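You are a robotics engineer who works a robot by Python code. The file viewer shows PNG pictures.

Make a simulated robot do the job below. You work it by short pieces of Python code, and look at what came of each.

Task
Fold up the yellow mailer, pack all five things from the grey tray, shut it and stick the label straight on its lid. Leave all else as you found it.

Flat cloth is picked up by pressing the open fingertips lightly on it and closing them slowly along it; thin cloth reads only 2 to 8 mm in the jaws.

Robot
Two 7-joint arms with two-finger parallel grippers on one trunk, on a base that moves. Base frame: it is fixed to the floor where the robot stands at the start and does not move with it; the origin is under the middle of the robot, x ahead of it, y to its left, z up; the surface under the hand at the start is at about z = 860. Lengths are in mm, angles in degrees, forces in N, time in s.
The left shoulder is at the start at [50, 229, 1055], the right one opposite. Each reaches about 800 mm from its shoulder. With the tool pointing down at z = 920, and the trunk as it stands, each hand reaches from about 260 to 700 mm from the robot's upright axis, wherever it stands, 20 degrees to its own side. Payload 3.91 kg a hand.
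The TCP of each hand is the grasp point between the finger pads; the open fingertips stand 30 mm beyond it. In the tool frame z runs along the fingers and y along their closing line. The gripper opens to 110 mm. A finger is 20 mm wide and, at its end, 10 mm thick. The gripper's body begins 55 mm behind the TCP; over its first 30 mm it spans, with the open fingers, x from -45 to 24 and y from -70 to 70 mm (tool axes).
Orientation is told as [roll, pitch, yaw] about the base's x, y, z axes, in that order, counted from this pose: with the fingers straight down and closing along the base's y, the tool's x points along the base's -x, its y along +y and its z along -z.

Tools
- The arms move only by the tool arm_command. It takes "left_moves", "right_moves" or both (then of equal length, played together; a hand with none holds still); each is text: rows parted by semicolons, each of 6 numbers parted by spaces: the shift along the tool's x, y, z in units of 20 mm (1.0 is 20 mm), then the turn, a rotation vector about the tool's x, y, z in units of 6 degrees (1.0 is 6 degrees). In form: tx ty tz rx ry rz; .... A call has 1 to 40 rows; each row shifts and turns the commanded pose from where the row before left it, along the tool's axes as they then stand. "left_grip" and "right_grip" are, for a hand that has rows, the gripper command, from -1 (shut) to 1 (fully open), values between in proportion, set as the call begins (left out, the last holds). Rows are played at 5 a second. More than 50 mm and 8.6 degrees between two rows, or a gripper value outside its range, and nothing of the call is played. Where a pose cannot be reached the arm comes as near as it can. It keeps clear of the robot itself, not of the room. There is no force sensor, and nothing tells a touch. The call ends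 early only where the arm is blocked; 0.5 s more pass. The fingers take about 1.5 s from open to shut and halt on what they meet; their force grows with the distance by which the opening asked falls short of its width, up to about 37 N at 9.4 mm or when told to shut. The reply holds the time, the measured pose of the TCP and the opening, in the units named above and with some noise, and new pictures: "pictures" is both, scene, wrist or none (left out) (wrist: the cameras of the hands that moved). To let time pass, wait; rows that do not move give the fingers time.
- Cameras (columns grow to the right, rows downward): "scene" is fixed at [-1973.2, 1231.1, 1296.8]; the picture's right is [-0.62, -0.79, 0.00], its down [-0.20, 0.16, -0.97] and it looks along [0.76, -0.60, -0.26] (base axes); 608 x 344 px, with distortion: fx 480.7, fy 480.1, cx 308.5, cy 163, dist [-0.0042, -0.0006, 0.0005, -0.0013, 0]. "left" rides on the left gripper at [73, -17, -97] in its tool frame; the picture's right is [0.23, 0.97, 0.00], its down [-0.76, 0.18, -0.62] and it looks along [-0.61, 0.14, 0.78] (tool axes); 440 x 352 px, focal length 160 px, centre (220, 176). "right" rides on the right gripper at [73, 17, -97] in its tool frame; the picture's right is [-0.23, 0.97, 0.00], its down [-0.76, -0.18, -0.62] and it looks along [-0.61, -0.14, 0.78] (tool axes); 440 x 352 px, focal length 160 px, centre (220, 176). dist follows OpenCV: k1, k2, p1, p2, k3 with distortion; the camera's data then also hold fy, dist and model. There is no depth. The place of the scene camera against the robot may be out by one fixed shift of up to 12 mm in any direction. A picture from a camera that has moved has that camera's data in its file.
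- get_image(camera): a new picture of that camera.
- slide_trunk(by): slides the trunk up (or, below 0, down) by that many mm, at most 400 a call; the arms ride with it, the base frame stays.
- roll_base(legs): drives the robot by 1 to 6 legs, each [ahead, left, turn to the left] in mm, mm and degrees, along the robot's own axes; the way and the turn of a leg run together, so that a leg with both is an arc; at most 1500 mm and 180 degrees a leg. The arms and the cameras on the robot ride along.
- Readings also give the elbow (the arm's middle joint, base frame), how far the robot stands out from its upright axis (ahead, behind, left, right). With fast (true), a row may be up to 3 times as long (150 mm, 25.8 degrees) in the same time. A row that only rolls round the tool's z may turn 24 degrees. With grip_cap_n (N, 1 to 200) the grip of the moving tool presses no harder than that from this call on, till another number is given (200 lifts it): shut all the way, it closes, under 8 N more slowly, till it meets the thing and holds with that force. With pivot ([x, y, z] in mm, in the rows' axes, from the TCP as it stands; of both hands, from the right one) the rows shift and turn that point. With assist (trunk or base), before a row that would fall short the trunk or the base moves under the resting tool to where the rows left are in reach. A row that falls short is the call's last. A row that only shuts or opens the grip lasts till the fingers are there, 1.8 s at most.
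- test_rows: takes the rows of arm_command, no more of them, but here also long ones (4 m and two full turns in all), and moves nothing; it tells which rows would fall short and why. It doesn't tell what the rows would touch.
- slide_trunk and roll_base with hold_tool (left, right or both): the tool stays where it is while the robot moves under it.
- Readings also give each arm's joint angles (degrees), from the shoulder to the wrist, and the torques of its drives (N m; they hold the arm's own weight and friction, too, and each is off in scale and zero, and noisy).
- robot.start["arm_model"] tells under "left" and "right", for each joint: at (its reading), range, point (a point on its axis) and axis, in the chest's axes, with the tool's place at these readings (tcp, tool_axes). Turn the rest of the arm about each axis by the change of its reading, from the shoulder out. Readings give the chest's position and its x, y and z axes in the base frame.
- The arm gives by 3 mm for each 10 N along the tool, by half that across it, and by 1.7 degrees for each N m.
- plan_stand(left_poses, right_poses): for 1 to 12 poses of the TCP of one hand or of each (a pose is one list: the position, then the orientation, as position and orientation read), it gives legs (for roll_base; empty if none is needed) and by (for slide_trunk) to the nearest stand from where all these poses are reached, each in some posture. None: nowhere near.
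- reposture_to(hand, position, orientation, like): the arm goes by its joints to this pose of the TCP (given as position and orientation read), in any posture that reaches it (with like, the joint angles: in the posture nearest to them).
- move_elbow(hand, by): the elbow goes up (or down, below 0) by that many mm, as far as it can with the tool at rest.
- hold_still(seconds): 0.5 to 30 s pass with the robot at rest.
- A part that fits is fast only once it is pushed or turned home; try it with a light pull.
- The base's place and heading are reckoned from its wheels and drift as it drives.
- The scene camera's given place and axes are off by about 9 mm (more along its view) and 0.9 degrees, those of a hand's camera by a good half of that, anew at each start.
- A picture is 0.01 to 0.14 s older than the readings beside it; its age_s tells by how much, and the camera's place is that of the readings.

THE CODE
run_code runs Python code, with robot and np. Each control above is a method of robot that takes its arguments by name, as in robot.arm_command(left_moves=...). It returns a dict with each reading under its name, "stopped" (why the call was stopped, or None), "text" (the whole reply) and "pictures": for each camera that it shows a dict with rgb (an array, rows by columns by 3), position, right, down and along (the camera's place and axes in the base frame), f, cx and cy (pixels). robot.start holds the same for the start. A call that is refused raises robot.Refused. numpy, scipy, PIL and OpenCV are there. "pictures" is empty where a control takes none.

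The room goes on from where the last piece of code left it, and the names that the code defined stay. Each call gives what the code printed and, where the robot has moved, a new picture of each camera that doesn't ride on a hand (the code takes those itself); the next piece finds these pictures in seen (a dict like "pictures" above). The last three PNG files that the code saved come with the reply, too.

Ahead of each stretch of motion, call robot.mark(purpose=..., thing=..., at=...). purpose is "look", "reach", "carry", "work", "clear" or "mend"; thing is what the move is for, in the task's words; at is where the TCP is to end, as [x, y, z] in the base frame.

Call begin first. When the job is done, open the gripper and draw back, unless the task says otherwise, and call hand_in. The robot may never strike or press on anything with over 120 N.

Request:
begin()

```text
The code runs in /workdir/runs/start0.
clock: 0.0
left_position: [302.6, 407.3, 1097.2]
left_orientation: [0.0, 0.0, 0.0]
left_width: 109.6
left_joint angles: [13.2, 113.3, 15.7, 109.1, 122.8, -108.0, 25.0]
left_joint torques: [4.62, 7.54, 5.52, -3.35, 0.12, -0.09, 0.01]
left_elbow: [43.6, 513.0, 1183.9]
right_position: [414.6, 35.0, 1018.1]
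right_orientation: [0.1, 0.0, 0.0]
right_width: 109.8
right_joint angles: [107.5, 7.8, -83.5, 85.3, -73.3, 100.0, -100.0]
right_joint torques: [13.16, 1.29, 6.15, -1.91, 0.01, -0.02, -0.06]
right_elbow: [345.5, -252.5, 1147.8]
trunk travel left (down, up): [-275.0, 228.0]
robot x, y, heading: [0.5, -1.2, -0.1]
stands out: [460.0, 295.0, 582.0, 309.0]
chest position: [-0.2, -0.3, 1054.3]
chest axes: [[1.0, 0.0, 0.0], [0.0, 1.0, 0.0], [0.0, 0.0, 1.0]]
at 0 s; pictures: scene
```

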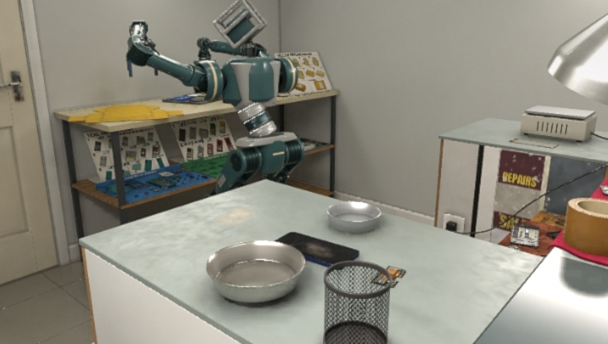

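```python
from PIL import Image
import json
print(robot.start.keys())
print(robot.start['text'])
print(json.dumps(robot.start['arm_model'],default=lambda o:o.tolist()))
def save(p,name,s=2):
    im=Image.fromarray(p['rgb']); im=im.resize((im.width*s,im.height*s),Image.BICUBIC); im.save(name)
P={}
for c in ['left','right','scene']:
    r=robot.get_image(camera=c)
    p=r['pictures'][c]; P[c]=p
    print({k:v for k,v in p.items() if k!='rgb'})
    save(p,c+'.png',3 if c!='scene' else 3)
```

```text
dict_keys(['stopped', 'text', 'clock', 'left_position', 'left_orientation', 'left_width', 'left_joint angles', 'left_joint torques', 'left_elbow', 'right_position', 'right_orientation', 'right_width', 'right_joint angles', 'right_joint torques', 'right_elbow', 'trunk travel left (down, up)', 'robot x, y, heading', 'stands out', 'chest position', 'chest axes', 'pictures', 'arm_model'])
clock: 0.0
left_position: [302.6, 407.3, 1097.2]
left_orientation: [0.0, 0.0, 0.0]
left_width: 109.6
left_joint angles: [13.2, 113.3, 15.7, 109.1, 122.8, -108.0, 25.0]
left_joint torques: [4.62, 7.54, 5.52, -3.35, 0.12, -0.09, 0.01]
left_elbow: [43.6, 513.0, 1183.9]
right_position: [414.6, 35.0, 1018.1]
right_orientation: [0.1, 0.0, 0.0]
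right_width: 109.8
right_joint angles: [107.5, 7.8, -83.5, 85.3, -73.3, 100.0, -100.0]
right_joint torques: [13.16, 1.29, 6.15, -1.91, 0.01, -0.02, -0.06]
right_elbow: [345.5, -252.5, 1147.8]
trunk travel left (down, up): [-275.0, 228.0]
robot x, y, heading: [0.5, -1.2, -0.1]
stands out: [460.0, 295.0, 582.0, 309.0]
chest position: [-0.2, -0.3, 1054.3]
chest axes: [[1.0, 0.0, 0.0], [0.0, 1.0, 0.0], [0.0, 0.0, 1.0]]
{"left": {"at": [13.16, 113.33, 15.67, 109.12, 122.8, -108.0, 25.0], "range": [[-66.0, 170.0], [-23.0, 147.0], [-147.0, 147.0], [2.0, 144.0], [-164.0, 164.0], [-115.0, 115.0], [-172.0, 172.0]], "point": [[50.0, 164.6, 0.0], [50.0, 229.0, 0.0], [41.6, 314.4, 35.9], [39.7, 511.5, 128.8], [126.5, 489.6, 168.7], [302.3, 407.6, 231.8], [302.3, 407.6, 176.8]], "axis": [[0.0, -1.0, 0.0], [0.9737, 0.0, 0.2278], [0.0902, -0.9182, -0.3856], [0.4644, 0.3813, -0.7994], [-0.8619, 0.4019, -0.3091], [-0.4226, -0.9063, -0.0001], [0.0, -0.0001, 1.0]], "slides": [false, false, false, false, false, false, false], "tcp": [302.3, 407.6, 41.8], "tool_axes": [[-1.0, 0.0, 0.0], [0.0, 1.0, 0.0001], [0.0, 0.0001, -1.0]]}, "right": {"at": [107.47, 7.82, -83.45, 85.27, -73.26, 99.98, -100.01], "range": [[-66.0, 170.0], [-23.0, 147.0], [-147.0, 147.0], [2.0, 144.0], [-164.0, 164.0], [-115.0, 115.0], [-172.0, 172.0]], "point": [[50.0, -164.6, 0.0], [50.0, -229.0, 0.0], [137.9, -241.7, 27.7], [344.8, -251.5, 95.2], [380.1, -162.8, 117.5], [415.2, 35.1, 152.9], [415.3, 35.1, 97.9]], "axis": [[0.0, -1.0, 0.0], [0.3002, 0.0, -0.9539], [0.945, -0.1361, 0.2974], [-0.313, -0.1129, 0.943], [0.1724, 0.9697, 0.1733], [-0.9845, 0.1751, -0.0005], [0.0005, 0.0, -1.0]], "slides": [false, false, false, false, false, false, false], "tcp": [415.3, 35.1, -37.1], "tool_axes": [[-1.0, 0.0013, -0.0005], [0.0013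, 1.0, 0.0], [0.0005, 0.0, -1.0]]}}
{'position': array([ 229.2,  391.3, 1195.3]), 'right': array([-0.2276,  0.9738,  0.    ]), 'down': array([0.7628, 0.1782, 0.6215]), 'along': array([ 0.6052,  0.1415, -0.7834]), 'f': 160.1, 'cx': 220.0, 'cy': 176.0, 'age_s': 0.029}
{'position': array([ 340.6,   51.3, 1114.8]), 'right': array([0.2291, 0.9734, 0.0015]), 'down': array([ 0.7599, -0.1798,  0.6247]), 'along': array([ 0.6083, -0.142 , -0.7809]), 'f': 160.1, 'cx': 220.0, 'cy': 176.0, 'age_s': 0.031}
{'position': array([-1973.2,  1231.1,  1296.8]), 'right': array([-0.6186, -0.7857,  0.    ]), 'down': array([-0.2043,  0.1609, -0.9656]), 'along': array([ 0.7586, -0.5974, -0.26  ]), 'f': 480.7, 'cx': 308.5, 'cy': 163.0, 'fy': 480.1, 'dist': array([-0.0042, -0.0006,  0.0005, -0.0013,  0.    ]), 'model': 'radial', 'age_s': 0.029}
at 0 s; pictures: left.png, right.png, scene.png
```

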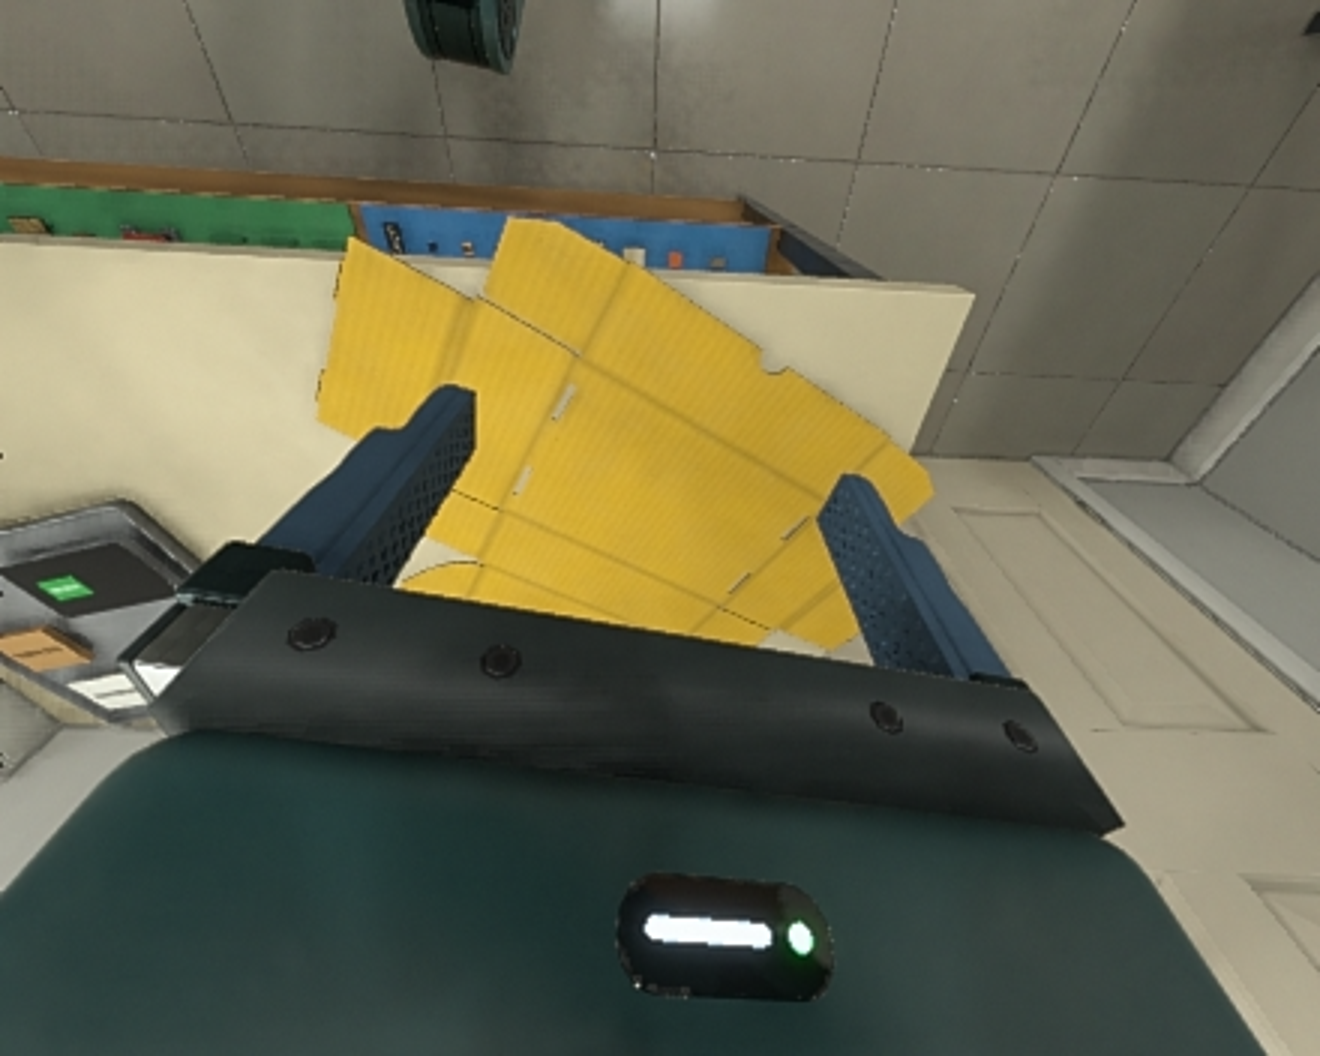

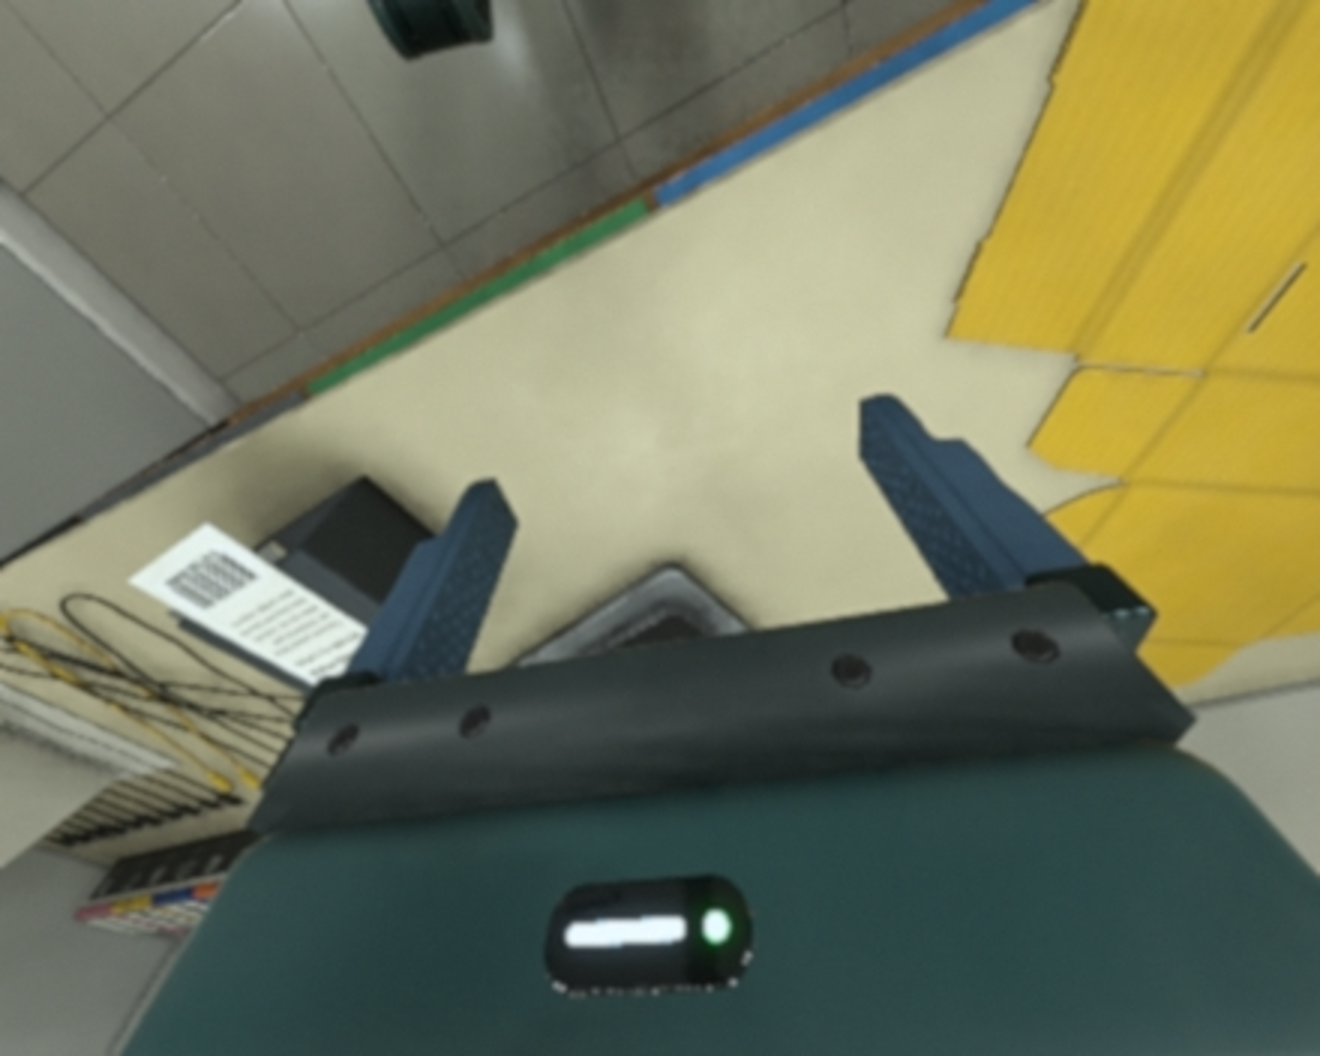

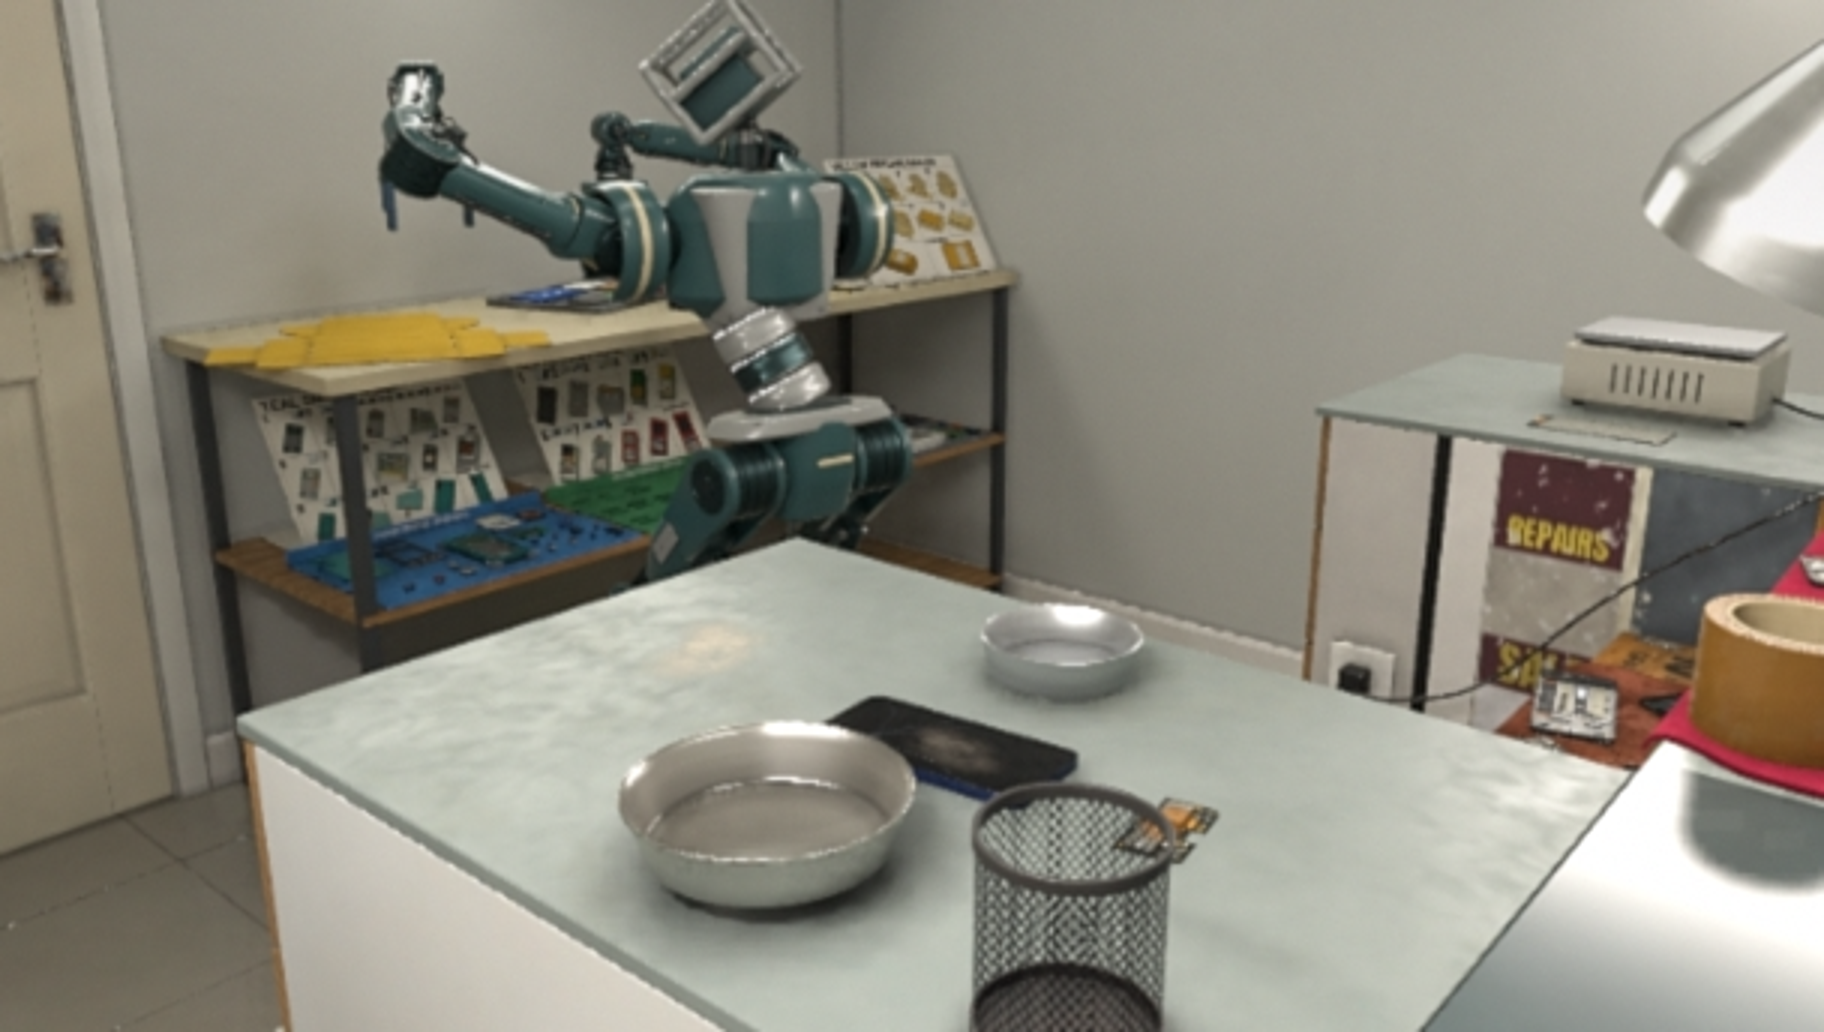

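```python
import cv2
from scipy.spatial.transform import Rotation as Rot
def proj(p,X):
    X=np.asarray(X,float); d=X-p['position']
    z=d@p['along']; 
    return np.stack([p['cx']+p['f']*(d@p['right'])/z, p['cy']+p['f']*(d@p['down'])/z],-1), z
def ray(p,u,v):
    d=p['along']+p['right']*(u-p['cx'])/p['f']+p['down']*(v-p['cy'])/p['f']
    return d/np.linalg.norm(d)
def hit(p,u,v,z=860):
    d=ray(p,u,v); t=(z-p['position'][2])/d[2]
    return p['position']+t*d
def ortho(p,x0,x1,y0,y1,z=860,s=1.5,grid=50,name=None):
    # image: up=+x, left=+y
    xs=x1-np.arange(int((x1-x0)*s))/s; ys=y1-np.arange(int((y1-y0)*s))/s
    XX,YY=np.meshgrid(xs,ys,indexing='ij')
    uv,zz=proj(p,np.stack([XX,YY,np.full_like(XX,z)],-1))
    uv[zz<=1]=-100
    im=cv2.remap(p['rgb'],uv[...,0].astype(np.float32),uv[...,1].astype(np.float32),cv2.INTER_CUBIC)
    im=np.ascontiguousarray(im)
    if grid:
        ov=im.copy()
        for x in range(int(np.ceil(x0/grid))*grid,int(x1)+1,grid):
            r=int(round((x1-x)*s)); cv2.line(ov,(0,r),(im.shape[1],r),(0,255,255),1); cv2.putText(im,str(x),(2,r-2),0,0.45,(255,0,0),1);cv2.putText(ov,str(x),(2,r-2),0,0.45,(255,0,0),1)
        for y in range(int(np.ceil(y0/grid))*grid,int(y1)+1,grid):
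            c=int(round((y1-y)*s)); cv2.line(ov,(c,0),(c,im.shape[0]),(0,255,255),1); cv2.putText(im,str(y),(c+2,12),0,0.45,(255,0,0),1);cv2.putText(ov,str(y),(c+2,12),0,0.45,(255,0,0),1)
        im=cv2.addWeighted(im,0.7,ov,0.3,0)
    if name: Image.fromarray(im).save(name)
    return im
ortho(P['left'],150,850,-200,800,name='a.png',s=1.4)
ortho(P['right'],150,850,-500,500,name='b.png',s=1.4)
Image.fromarray(P['scene']['rgb'][40:150,40:350]).resize((310*5,110*5),Image.BICUBIC).save('c.png')
```

```text
at 0 s; pictures: a.png, b.png, c.png
```

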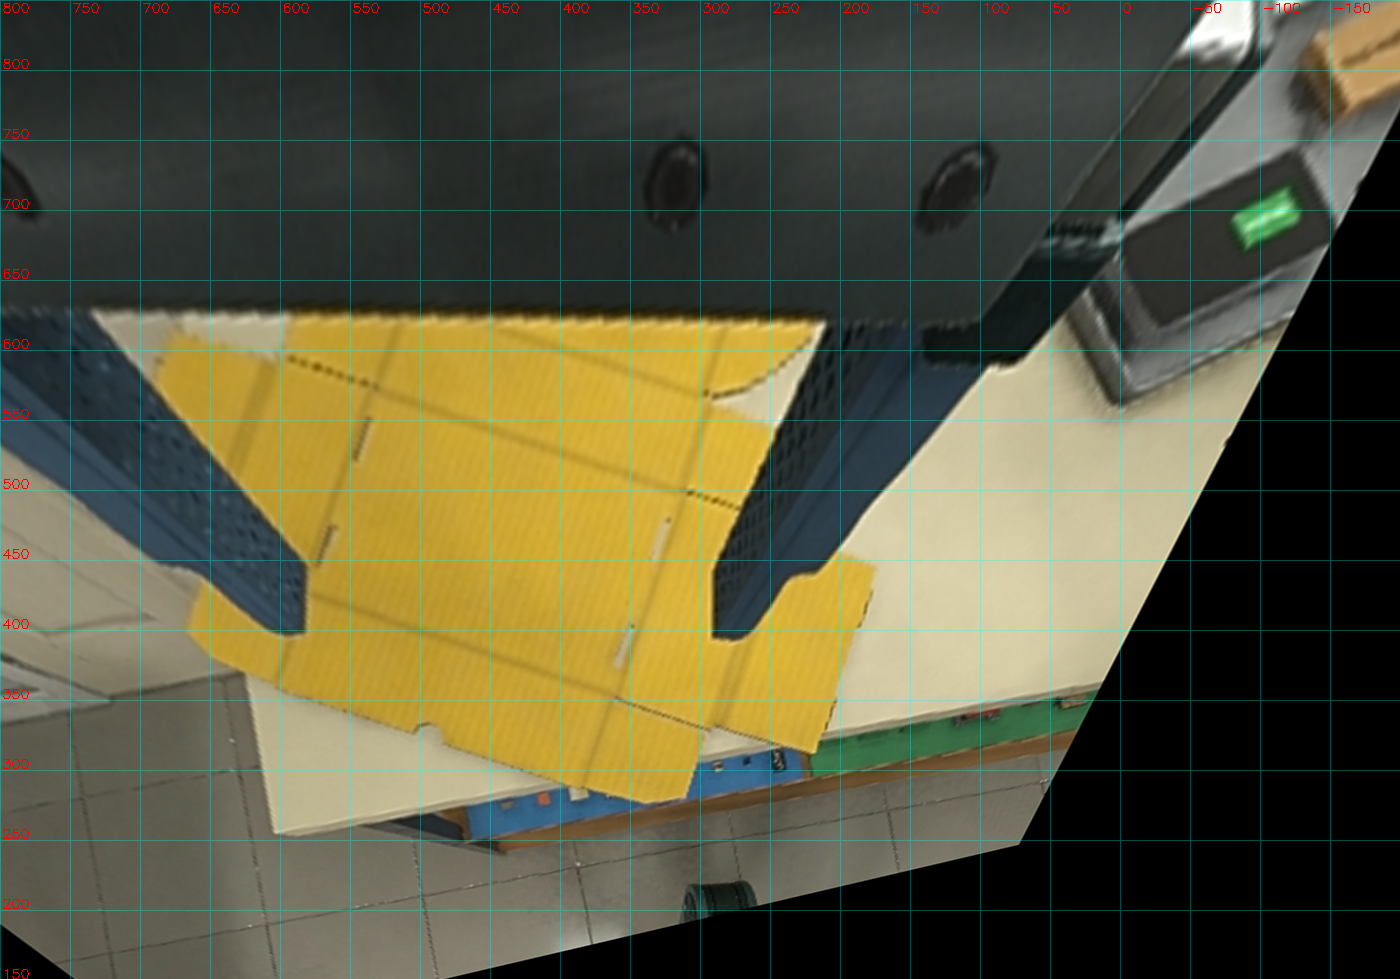

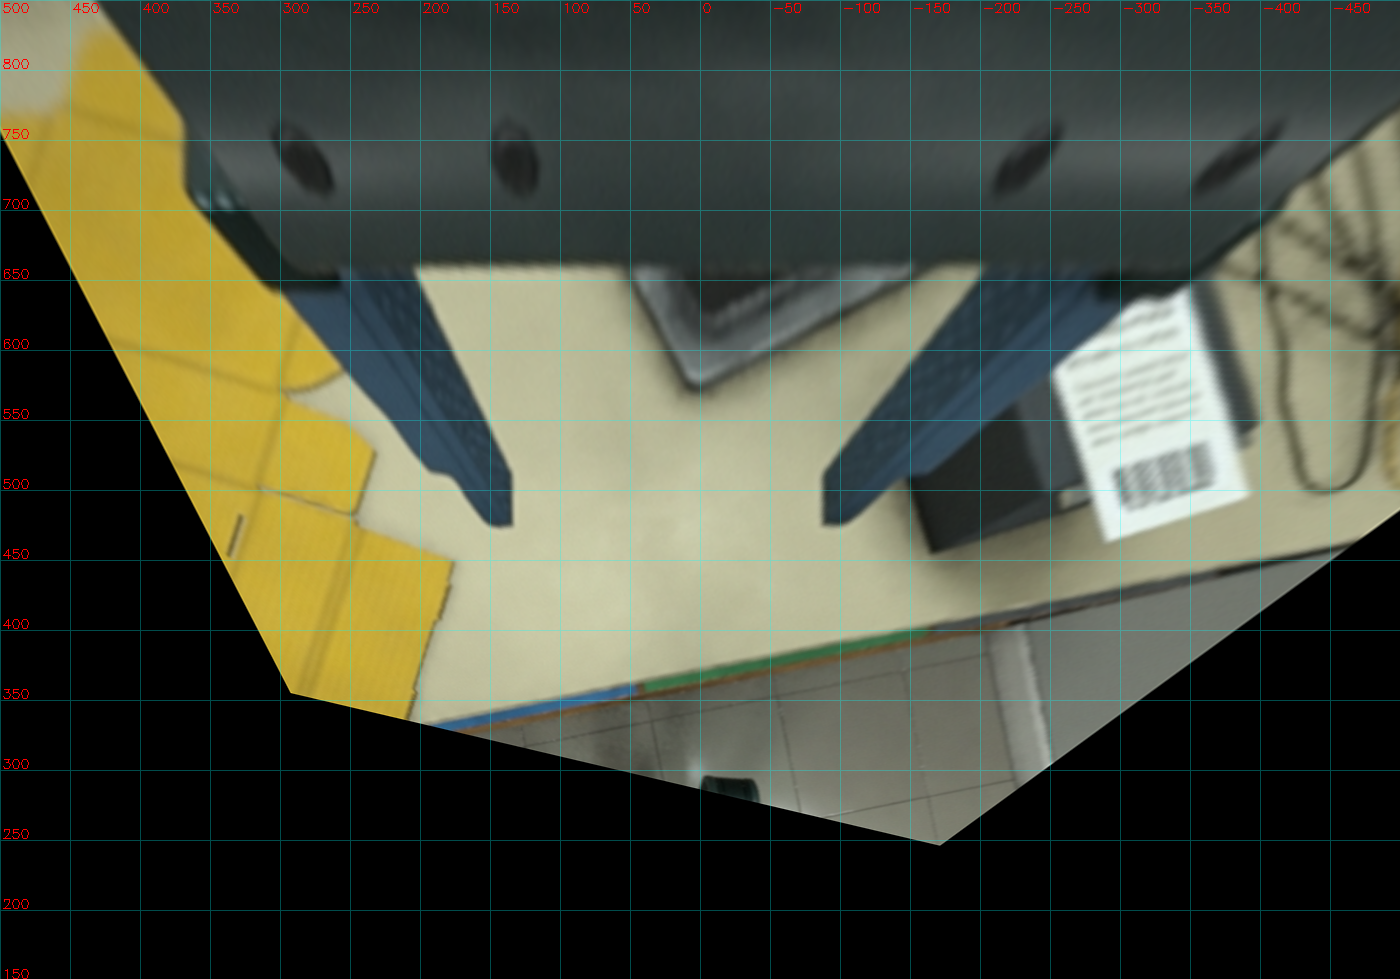

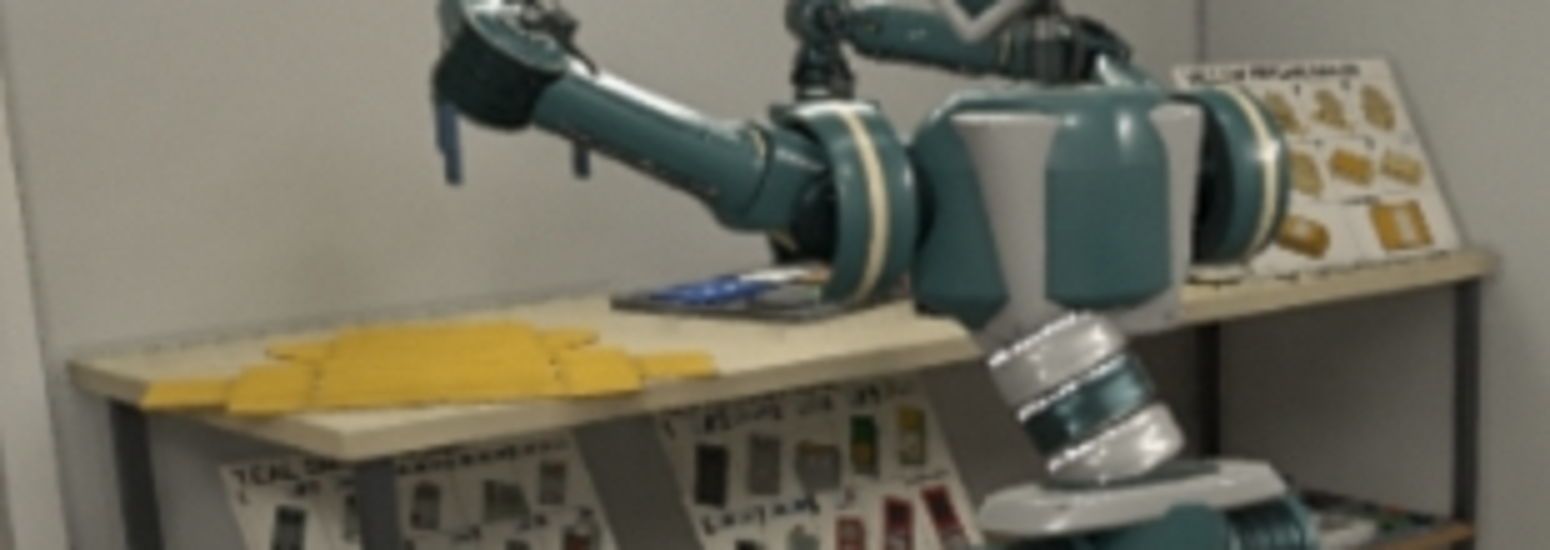

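```python
S=P['scene']
for n,(u,v) in dict(bl=(54,112.5),fl=(109,126),fr=(339,91),sheetR=(333,89.5),sheetL=(299,94),trayL=(162,99.5),trayF=(200,103),tuckL=(110,106),tuckR=(143,104)).items():
    print(n,hit(S,u,v).round())
acc=np.mean([robot.get_image(camera='scene')['pictures']['scene']['rgb'].astype(float) for i in range(12)],0)
Image.fromarray(acc[45:100,268:340].astype(np.uint8)).resize((72*14,55*14),Image.LANCZOS).save('c.png')
def avg(c,n=6):
    ps=[robot.get_image(camera=c)['pictures'][c] for i in range(n)]
    p=dict(ps[0]); p['rgb']=np.mean([q['rgb'].astype(float) for q in ps],0).astype(np.uint8)
    for k in ['position','right','down','along']: p[k]=np.mean([q[k] for q in ps],0)
    return p
L0=avg('left');R0=avg('right')
Image.fromarray(L0['rgb'][60:230,90:330]).resize((240*6,170*6),Image.LANCZOS).save('a.png')
Image.fromarray(L0['rgb'][150:260,0:90]).resize((90*8,110*8),Image.LANCZOS).save('b.png')
print(robot.get_image(camera='left')['text'])
```

```text
bl [1078.  685.  860.]
fl [452. 564. 860.]
fr [  866. -1311.   860.]
sheetR [  975. -1343.   860.]
sheetL [ 906. -946.  860.]
trayL [1239.  -19.  860.]
trayF [ 920. -147.  860.]
tuckL [1144.  354.  860.]
tuckR [1104.  161.  860.]
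taken
at 0 s; pictures: c.png, a.png, b.png
```

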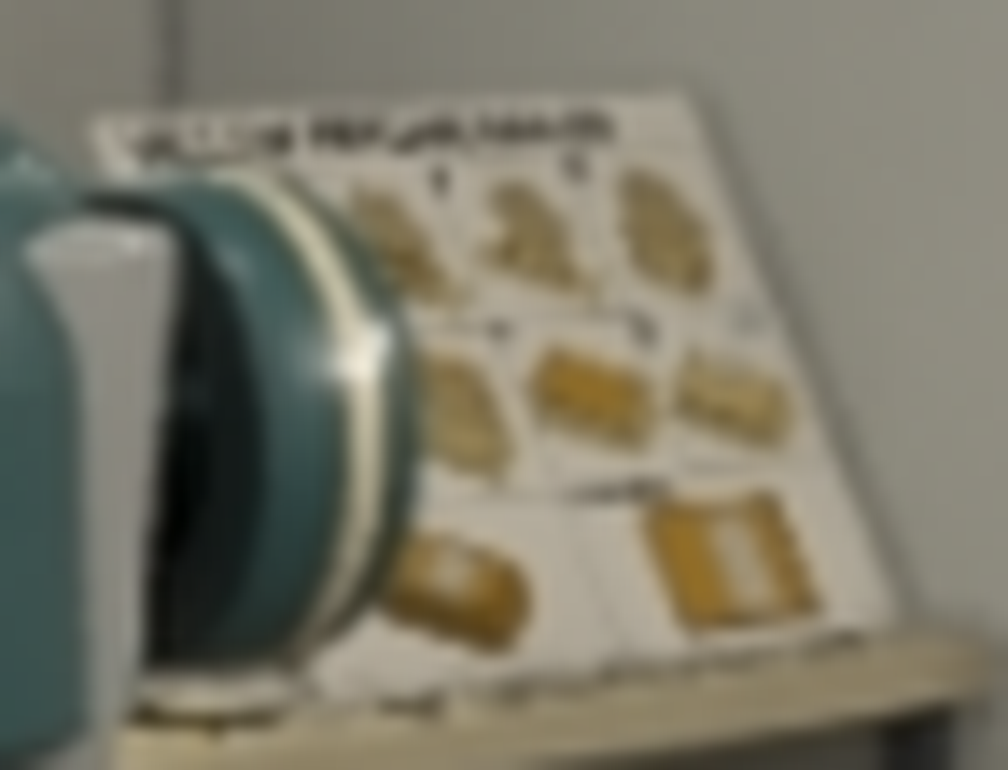

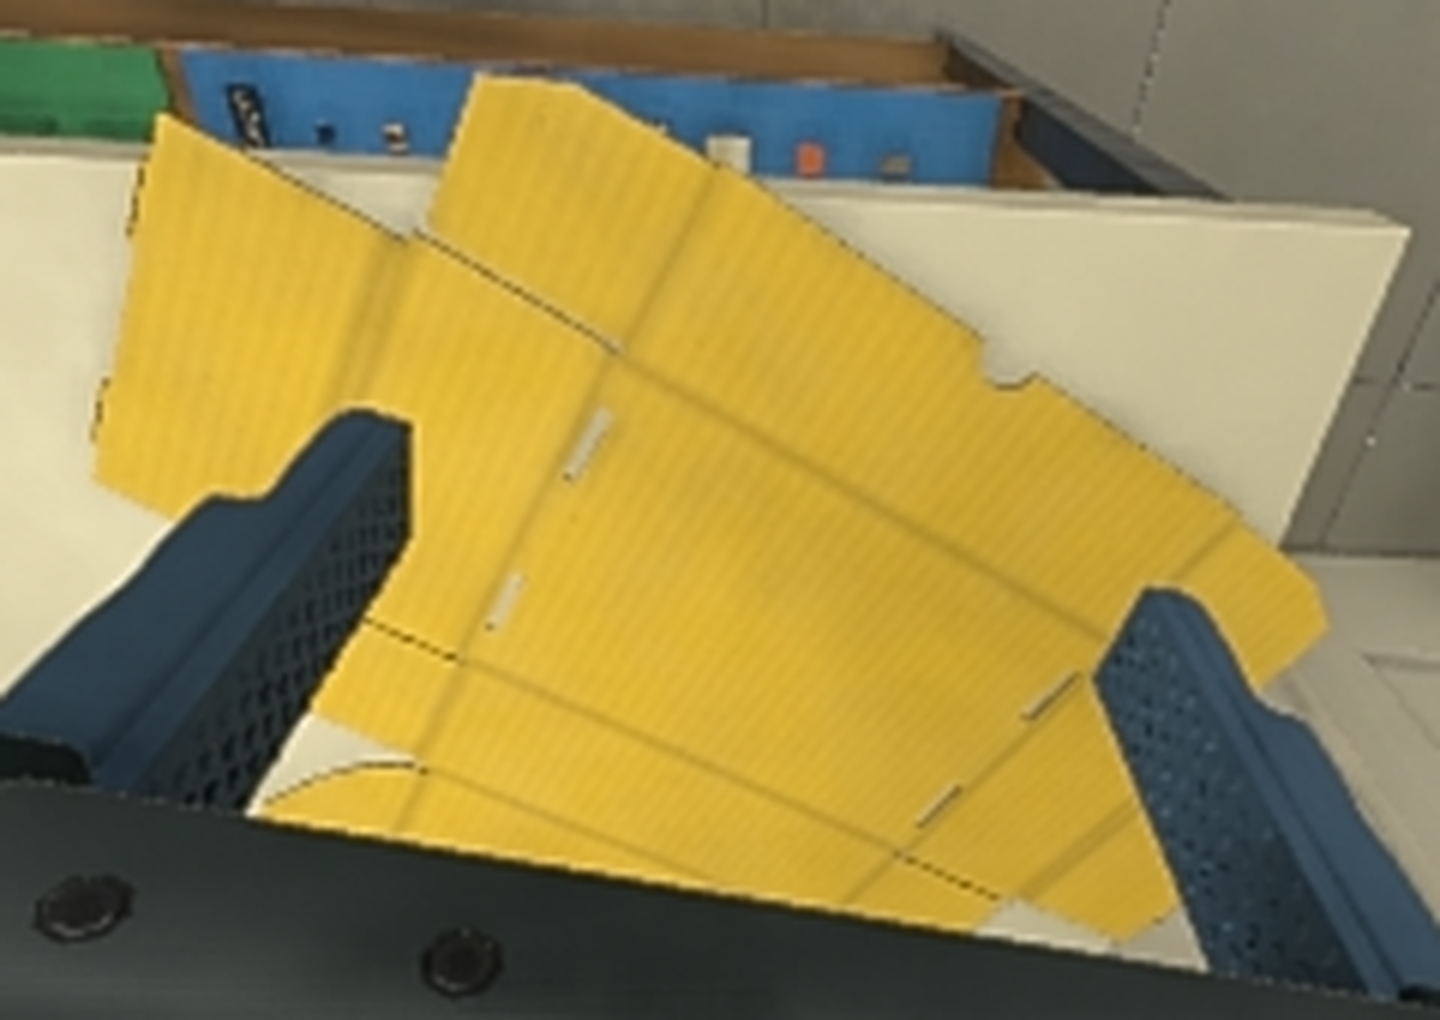

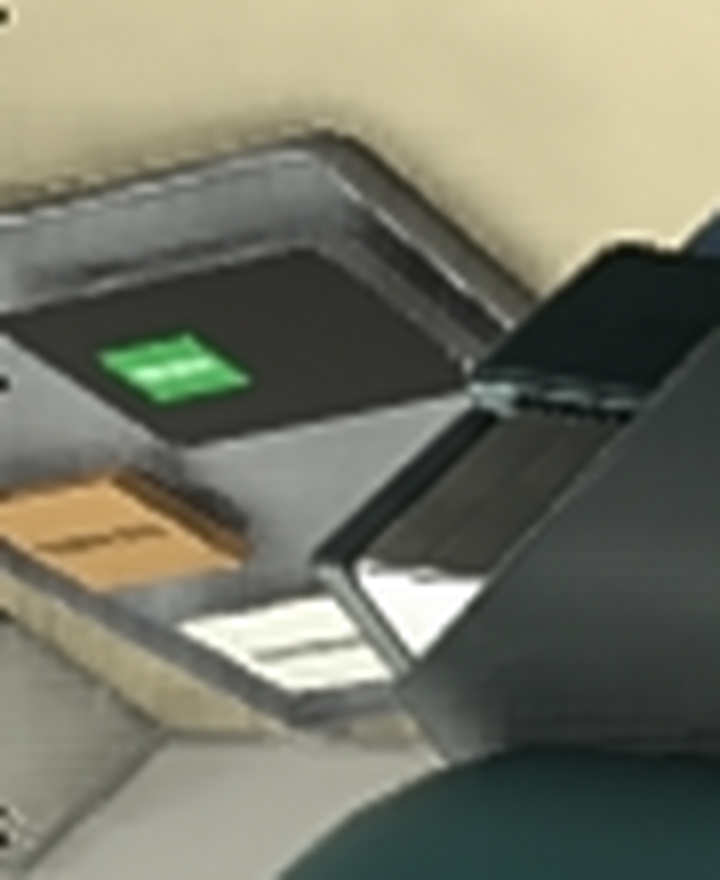

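```python
R0m=np.diag([-1.,1,-1])
def Rm(rpy): return Rot.from_euler('xyz',rpy,degrees=True).as_matrix()@R0m
def rpy(R): return Rot.from_matrix(R@R0m).as_euler('xyz',degrees=True)
def Rax(ax,deg):
    ax=np.asarray(ax,float); return Rot.from_rotvec(ax/np.linalg.norm(ax)*np.radians(deg)).as_matrix()
CMD={h:(np.array(robot.start[h+'_position'],float),Rm(robot.start[h+'_orientation'])) for h in ['left','right']}
LAST=robot.start
def meas(h,r=None):
    r=r or LAST
    return np.array(r[h+'_position'],float),Rm(r[h+'_orientation'])
def interp(a,b,t):
    rv=Rot.from_matrix(a[1].T@b[1]).as_rotvec()
    return (a[0]+(b[0]-a[0])*t, a[1]@Rot.from_rotvec(rv*t).as_matrix())
def nsteps(a,b,mm,deg):
    ang=np.degrees(Rot.from_matrix(a[1].T@b[1]).magnitude())
    return max(1,int(np.ceil(max(np.linalg.norm(b[0]-a[0])/mm,ang/deg)-1e-6)))
def line(a,b,mm=40,deg=8,n=None):
    n=n or nsteps(a,b,mm,deg)
    return [interp(a,b,(i+1)/n) for i in range(n)]
def path(a,wps,mm=40,deg=8):
    out=[]
    for w in wps:
        m=w[2] if len(w)>2 else mm
        out+=line(a,w[:2],m,deg); a=w[:2]
    return out
def rows(a,poses):
    s=[]
    for b in poses:
        t=a[1].T@(b[0]-a[0])/20; rv=np.degrees(Rot.from_matrix(a[1].T@b[1]).as_rotvec())/6
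        s.append(' '.join('%.4f'%x for x in list(t)+list(rv))); a=b
    return '; '.join(s)
def g(w): return float(np.clip(w/55-1,-1,1))
def test(left=None,right=None):
    kw={}
    n=max(len(left or []),len(right or []))
    for h,ps in (('left',left),('right',right)):
        if ps: kw[h+'_moves']=rows(CMD[h],list(ps)+[ps[-1]]*(n-len(ps)))
    r=robot.test_rows(**kw); print(r['text']); return r
r=test(right=[CMD['right']])
print(r.keys())
W1=(np.array([480,-60,1130.]),Rm([0,-25,-5]))
W2=(np.array([430,-770,1120.]),Rm([0,-42,-25]))
r=test(right=path(CMD['right'],[W1,W2]))
```

```text
every row is in reach
dict_keys(['stopped', 'text', 'every row is in reach', 'pictures'])
right hand would fall short: row 21, 22, 23 (row 21: joint 7 at its end (1 is at the shoulder); short by 37.0 mm and 1.0 degrees; another posture of the arm reaches the last pose; with assist the robot looks for a place from which the rows are in reach)
at 0 s; pictures: scene
```

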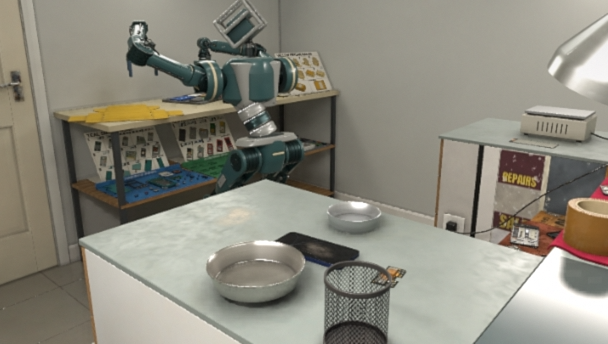

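```python
AM=robot.start['arm_model']
def fk(h,q,full=False):
    m=AM[h]; R=np.eye(3); t=np.zeros(3); pts=[];axs=[]
    for i in range(7):
        a=np.array(m['axis'][i],float); a/=np.linalg.norm(a); p=np.array(m['point'][i],float)
        pts.append(R@p+t); axs.append(R@a)
        Ri=Rot.from_rotvec(a*np.radians(q[i]-m['at'][i])).as_matrix()
        t=R@(p-Ri@p)+t; R=R@Ri
    tcp=R@np.array(m['tcp'])+t; Rt=R@np.array(m['tool_axes']).T
    if full: return tcp,Rt,np.array(pts),np.array(axs)
    return tcp,Rt
def chest(r=None):
    r=r or LAST
    return np.array(r['chest position'],float),np.array(r['chest axes'],float).T
def ik_step(h,q,pose,ch,iters=30,center=0.02):
    lo,hi=np.array(AM[h]['range']).T
    pt=ch[1].T@(pose[0]-ch[0]); Rt=ch[1].T@pose[1]
    q=np.array(q,float)
    for it in range(iters):
        p,R,pts,axs=fk(h,q,True)
        e=np.r_[(pt-p)/300,Rot.from_matrix(Rt@R.T).as_rotvec()]
        J=np.vstack([np.cross(axs,p-pts).T/300,axs.T])
        x=(q-(lo+hi)/2)/((hi-lo)/2)
        w=1/(1+20*np.abs(x)**12)
        Jp=(w[:,None]*J.T)@np.linalg.inv(J@(w[:,None]*J.T)+1e-4*np.eye(6))
        dq=Jp@e
        if it<iters-8: dq+=(np.eye(7)-Jp@J)@(-center*5*x**5)
        m=np.abs(dq).max()
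        if m>0.3: dq*=0.3/m
        q=np.clip(q+np.degrees(dq),lo+1,hi-1)
    p,R=fk(h,q)
    return q,np.linalg.norm(p-pt),np.degrees(Rot.from_matrix(Rt@R.T).magnitude())
def sim(h,poses,q=None,ch=None,show=True,every=3):
    q=np.array(LAST[h+'_joint angles']) if q is None else q; ch=ch or chest()
    for i,p in enumerate(poses):
        q,ep,er=ik_step(h,q,p,ch,iters=14)
        if show and (i%every==0 or i==len(poses)-1 or ep>2): print(i,q.round(),round(ep,1),round(er,1))
    return q
sim('right',path(CMD['right'],[W1,W2]))
for yaw in [-10,-25,-40,-55]:
  for pos in ([430,-720,1120.],[480,-700,1100.]):
    W2=(np.array(pos),Rm([0,-42,yaw])); print(yaw,pos); test(right=path(CMD['right'],[W1,W2]))
```

```text
0 [ 117.   11.  -92.   87.  -68.   94. -103.] 0.0 0.0
3 [ 131.   18. -100.   89.  -71.   89. -108.] 0.0 0.0
6 [ 135.   33. -102.   98.  -77.   89. -111.] 0.0 0.0
9 [ 137.   52. -104.  105.  -83.   92. -119.] 0.0 0.0
12 [ 137.   68. -103.  105.  -90.   95. -133.] 0.0 0.0
15 [ 135.   79.  -99.   96.  -98.   95. -149.] 0.0 0.0
18 [ 134.   83.  -97.   80. -102.   90. -167.] 0.0 0.0
21 [ 152.   77. -125.   53.  -93.   77. -171.] 0.2 14.9
22 [ 142.   73. -116.   37.  -90.   75. -171.] 0.5 24.5
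-10 [430, -720, 1120.0]
right hand would fall short: row 19, 20, 21, 22 (row 19: joint 7 at its end (1 is at the shoulder); short by 33.0 mm and 1.0 degrees; another posture of the arm reaches the last pose; with assist the robot looks for a place from which the rows are in reach)
-10 [480, -700, 1100.0]
right hand would fall short: row 19, 20, 21, 22 (row 19: joint 7 at its end (1 is at the shoulder); short by 16.0 mm and 0.0 degrees; another posture of the arm reaches the last pose; with assist the robot looks for a place from which the rows are in reach)
-25 [430, -720, 1120.0]
right hand would fall short: row 21, 22 (row 21: joint 7 at its end (1 is at the shoulder); short by 17.0 mm and 1.0 degrees; another posture of the arm reaches the last pose; with assist the robot looks for a place from which the rows are in reach)
-25 [480, -700, 1100.0]
right hand would fall short: row 22 (row 22: joint 7 at its end (1 is at the shoulder); short by 20.0 mm and 0.0 degrees; another posture of the arm reaches the last pose; with assist the robot looks for a place from which the rows are in reach)
-40 [430, -720, 1120.0]
every row is in reach
-40 [480, -700, 1100.0]
every row is in reach
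-55 [430, -720, 1120.0]
every row is in reach
-55 [480, -700, 1100.0]
every row is in reach
at 0 s; pictures: scene
```

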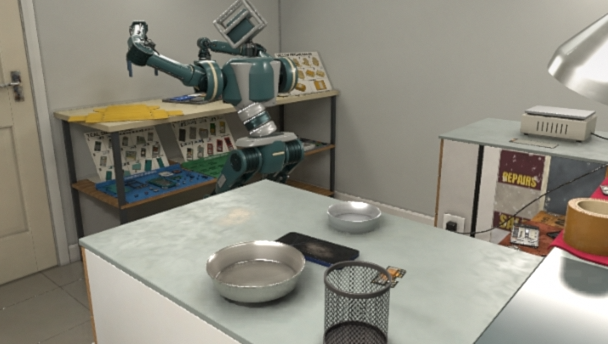

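```python
LOG=[]
def run(left=None,right=None,lg=None,rg=None,pics='none',quiet=False,**kw):
    global LAST
    n=max(len(left or []),len(right or []))
    ps={}
    for h,p in (('left',left),('right',right)):
        if p: ps[h]=list(p)+[p[-1]]*(n-len(p))
    for i in range(0,n,40):
        k=dict(kw)
        for h in ps:
            k[h+'_moves']=rows(CMD[h],ps[h][i:i+40])
        if lg is not None and 'left' in ps: k['left_grip']=g(lg)
        if rg is not None and 'right' in ps: k['right_grip']=g(rg)
        r=robot.arm_command(pictures=pics if i+40>=n else 'none',**k); LAST=r; LOG.append(r['text'])
        for h in ps: CMD[h]=ps[h][i:i+40][-1]
        if r['stopped']:
            print('STOPPED',r['stopped']); print(r['text'])
            for h in ps: CMD[h]=meas(h)
            return r
    if not quiet: status(list(ps))
    return r
def status(hs=('left','right')):
    for h in hs:
        m=meas(h); e=m[0]-CMD[h][0]; er=np.degrees(Rot.from_matrix(m[1]@CMD[h][1].T).as_rotvec())
        print(h,'t=%.1f'%LAST['clock'],m[0],LAST[h+'_orientation'],'w',LAST[h+'_width'],'err',e.round(1),er.round(1),'q',np.round(LAST[h+'_joint angles']).astype(int).tolist())
robot.mark(purpose='look',thing='grey tray and the yellow mailer instruction sheet',at=[430,-720,1120])
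W1=(np.array([480,-60,1110.]),Rm([0,-28,-5]))
r=run(right=path(CMD['right'],[W1]))
print(r['text'])
T1=avg('right')
Image.fromarray(T1['rgb'][::-1,::-1]).resize((1320,1056),Image.LANCZOS).save('a.png')
ortho(T1,400,1100,-600,400,name='b.png',s=1.4)
```

```text
right t=1.3 [ 481.   -59.6 1110.3] [-0.1, -27.9, -5.2] w 109.8 err [1.  0.4 0.3] [-0.1  0.1 -0.2] q [118, 22, -84, 94, -90, 99, -104]
clock: 1.3
left_position: [302.6, 407.5, 1097.1]
left_orientation: [0.0, 0.0, 0.0]
left_width: 109.6
left_joint angles: [13.2, 113.3, 15.7, 109.1, 122.8, -108.0, 25.0]
left_joint torques: [4.36, 8.23, 5.78, -3.37, 0.12, -0.11, 0.01]
left_elbow: [43.6, 513.0, 1183.9]
right_position: [481.0, -59.6, 1110.3]
right_orientation: [-0.1, -27.9, -5.2]
right_width: 109.8
right_joint angles: [118.1, 22.1, -83.7, 93.9, -90.1, 98.8, -103.7]
right_joint torques: [12.73, 0.26, 5.69, -2.88, -0.47, -0.02, -0.05]
right_elbow: [310.7, -326.9, 1197.3]
right joints allow a turn about the tool's z of: [270.0, -60.0]
trunk travel left (down, up): [-275.0, 228.0]
robot x, y, heading: [0.5, -1.2, -0.1]
stands out: [509.0, 295.0, 582.0, 387.0]
chest position: [-0.2, -0.2, 1054.3]
chest axes: [[1.0, 0.0, -0.0001], [0.0, 1.0, -0.0002], [0.0001, 0.0002, 1.0]]
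at 1 s; pictures: scene, a.png, b.png
```

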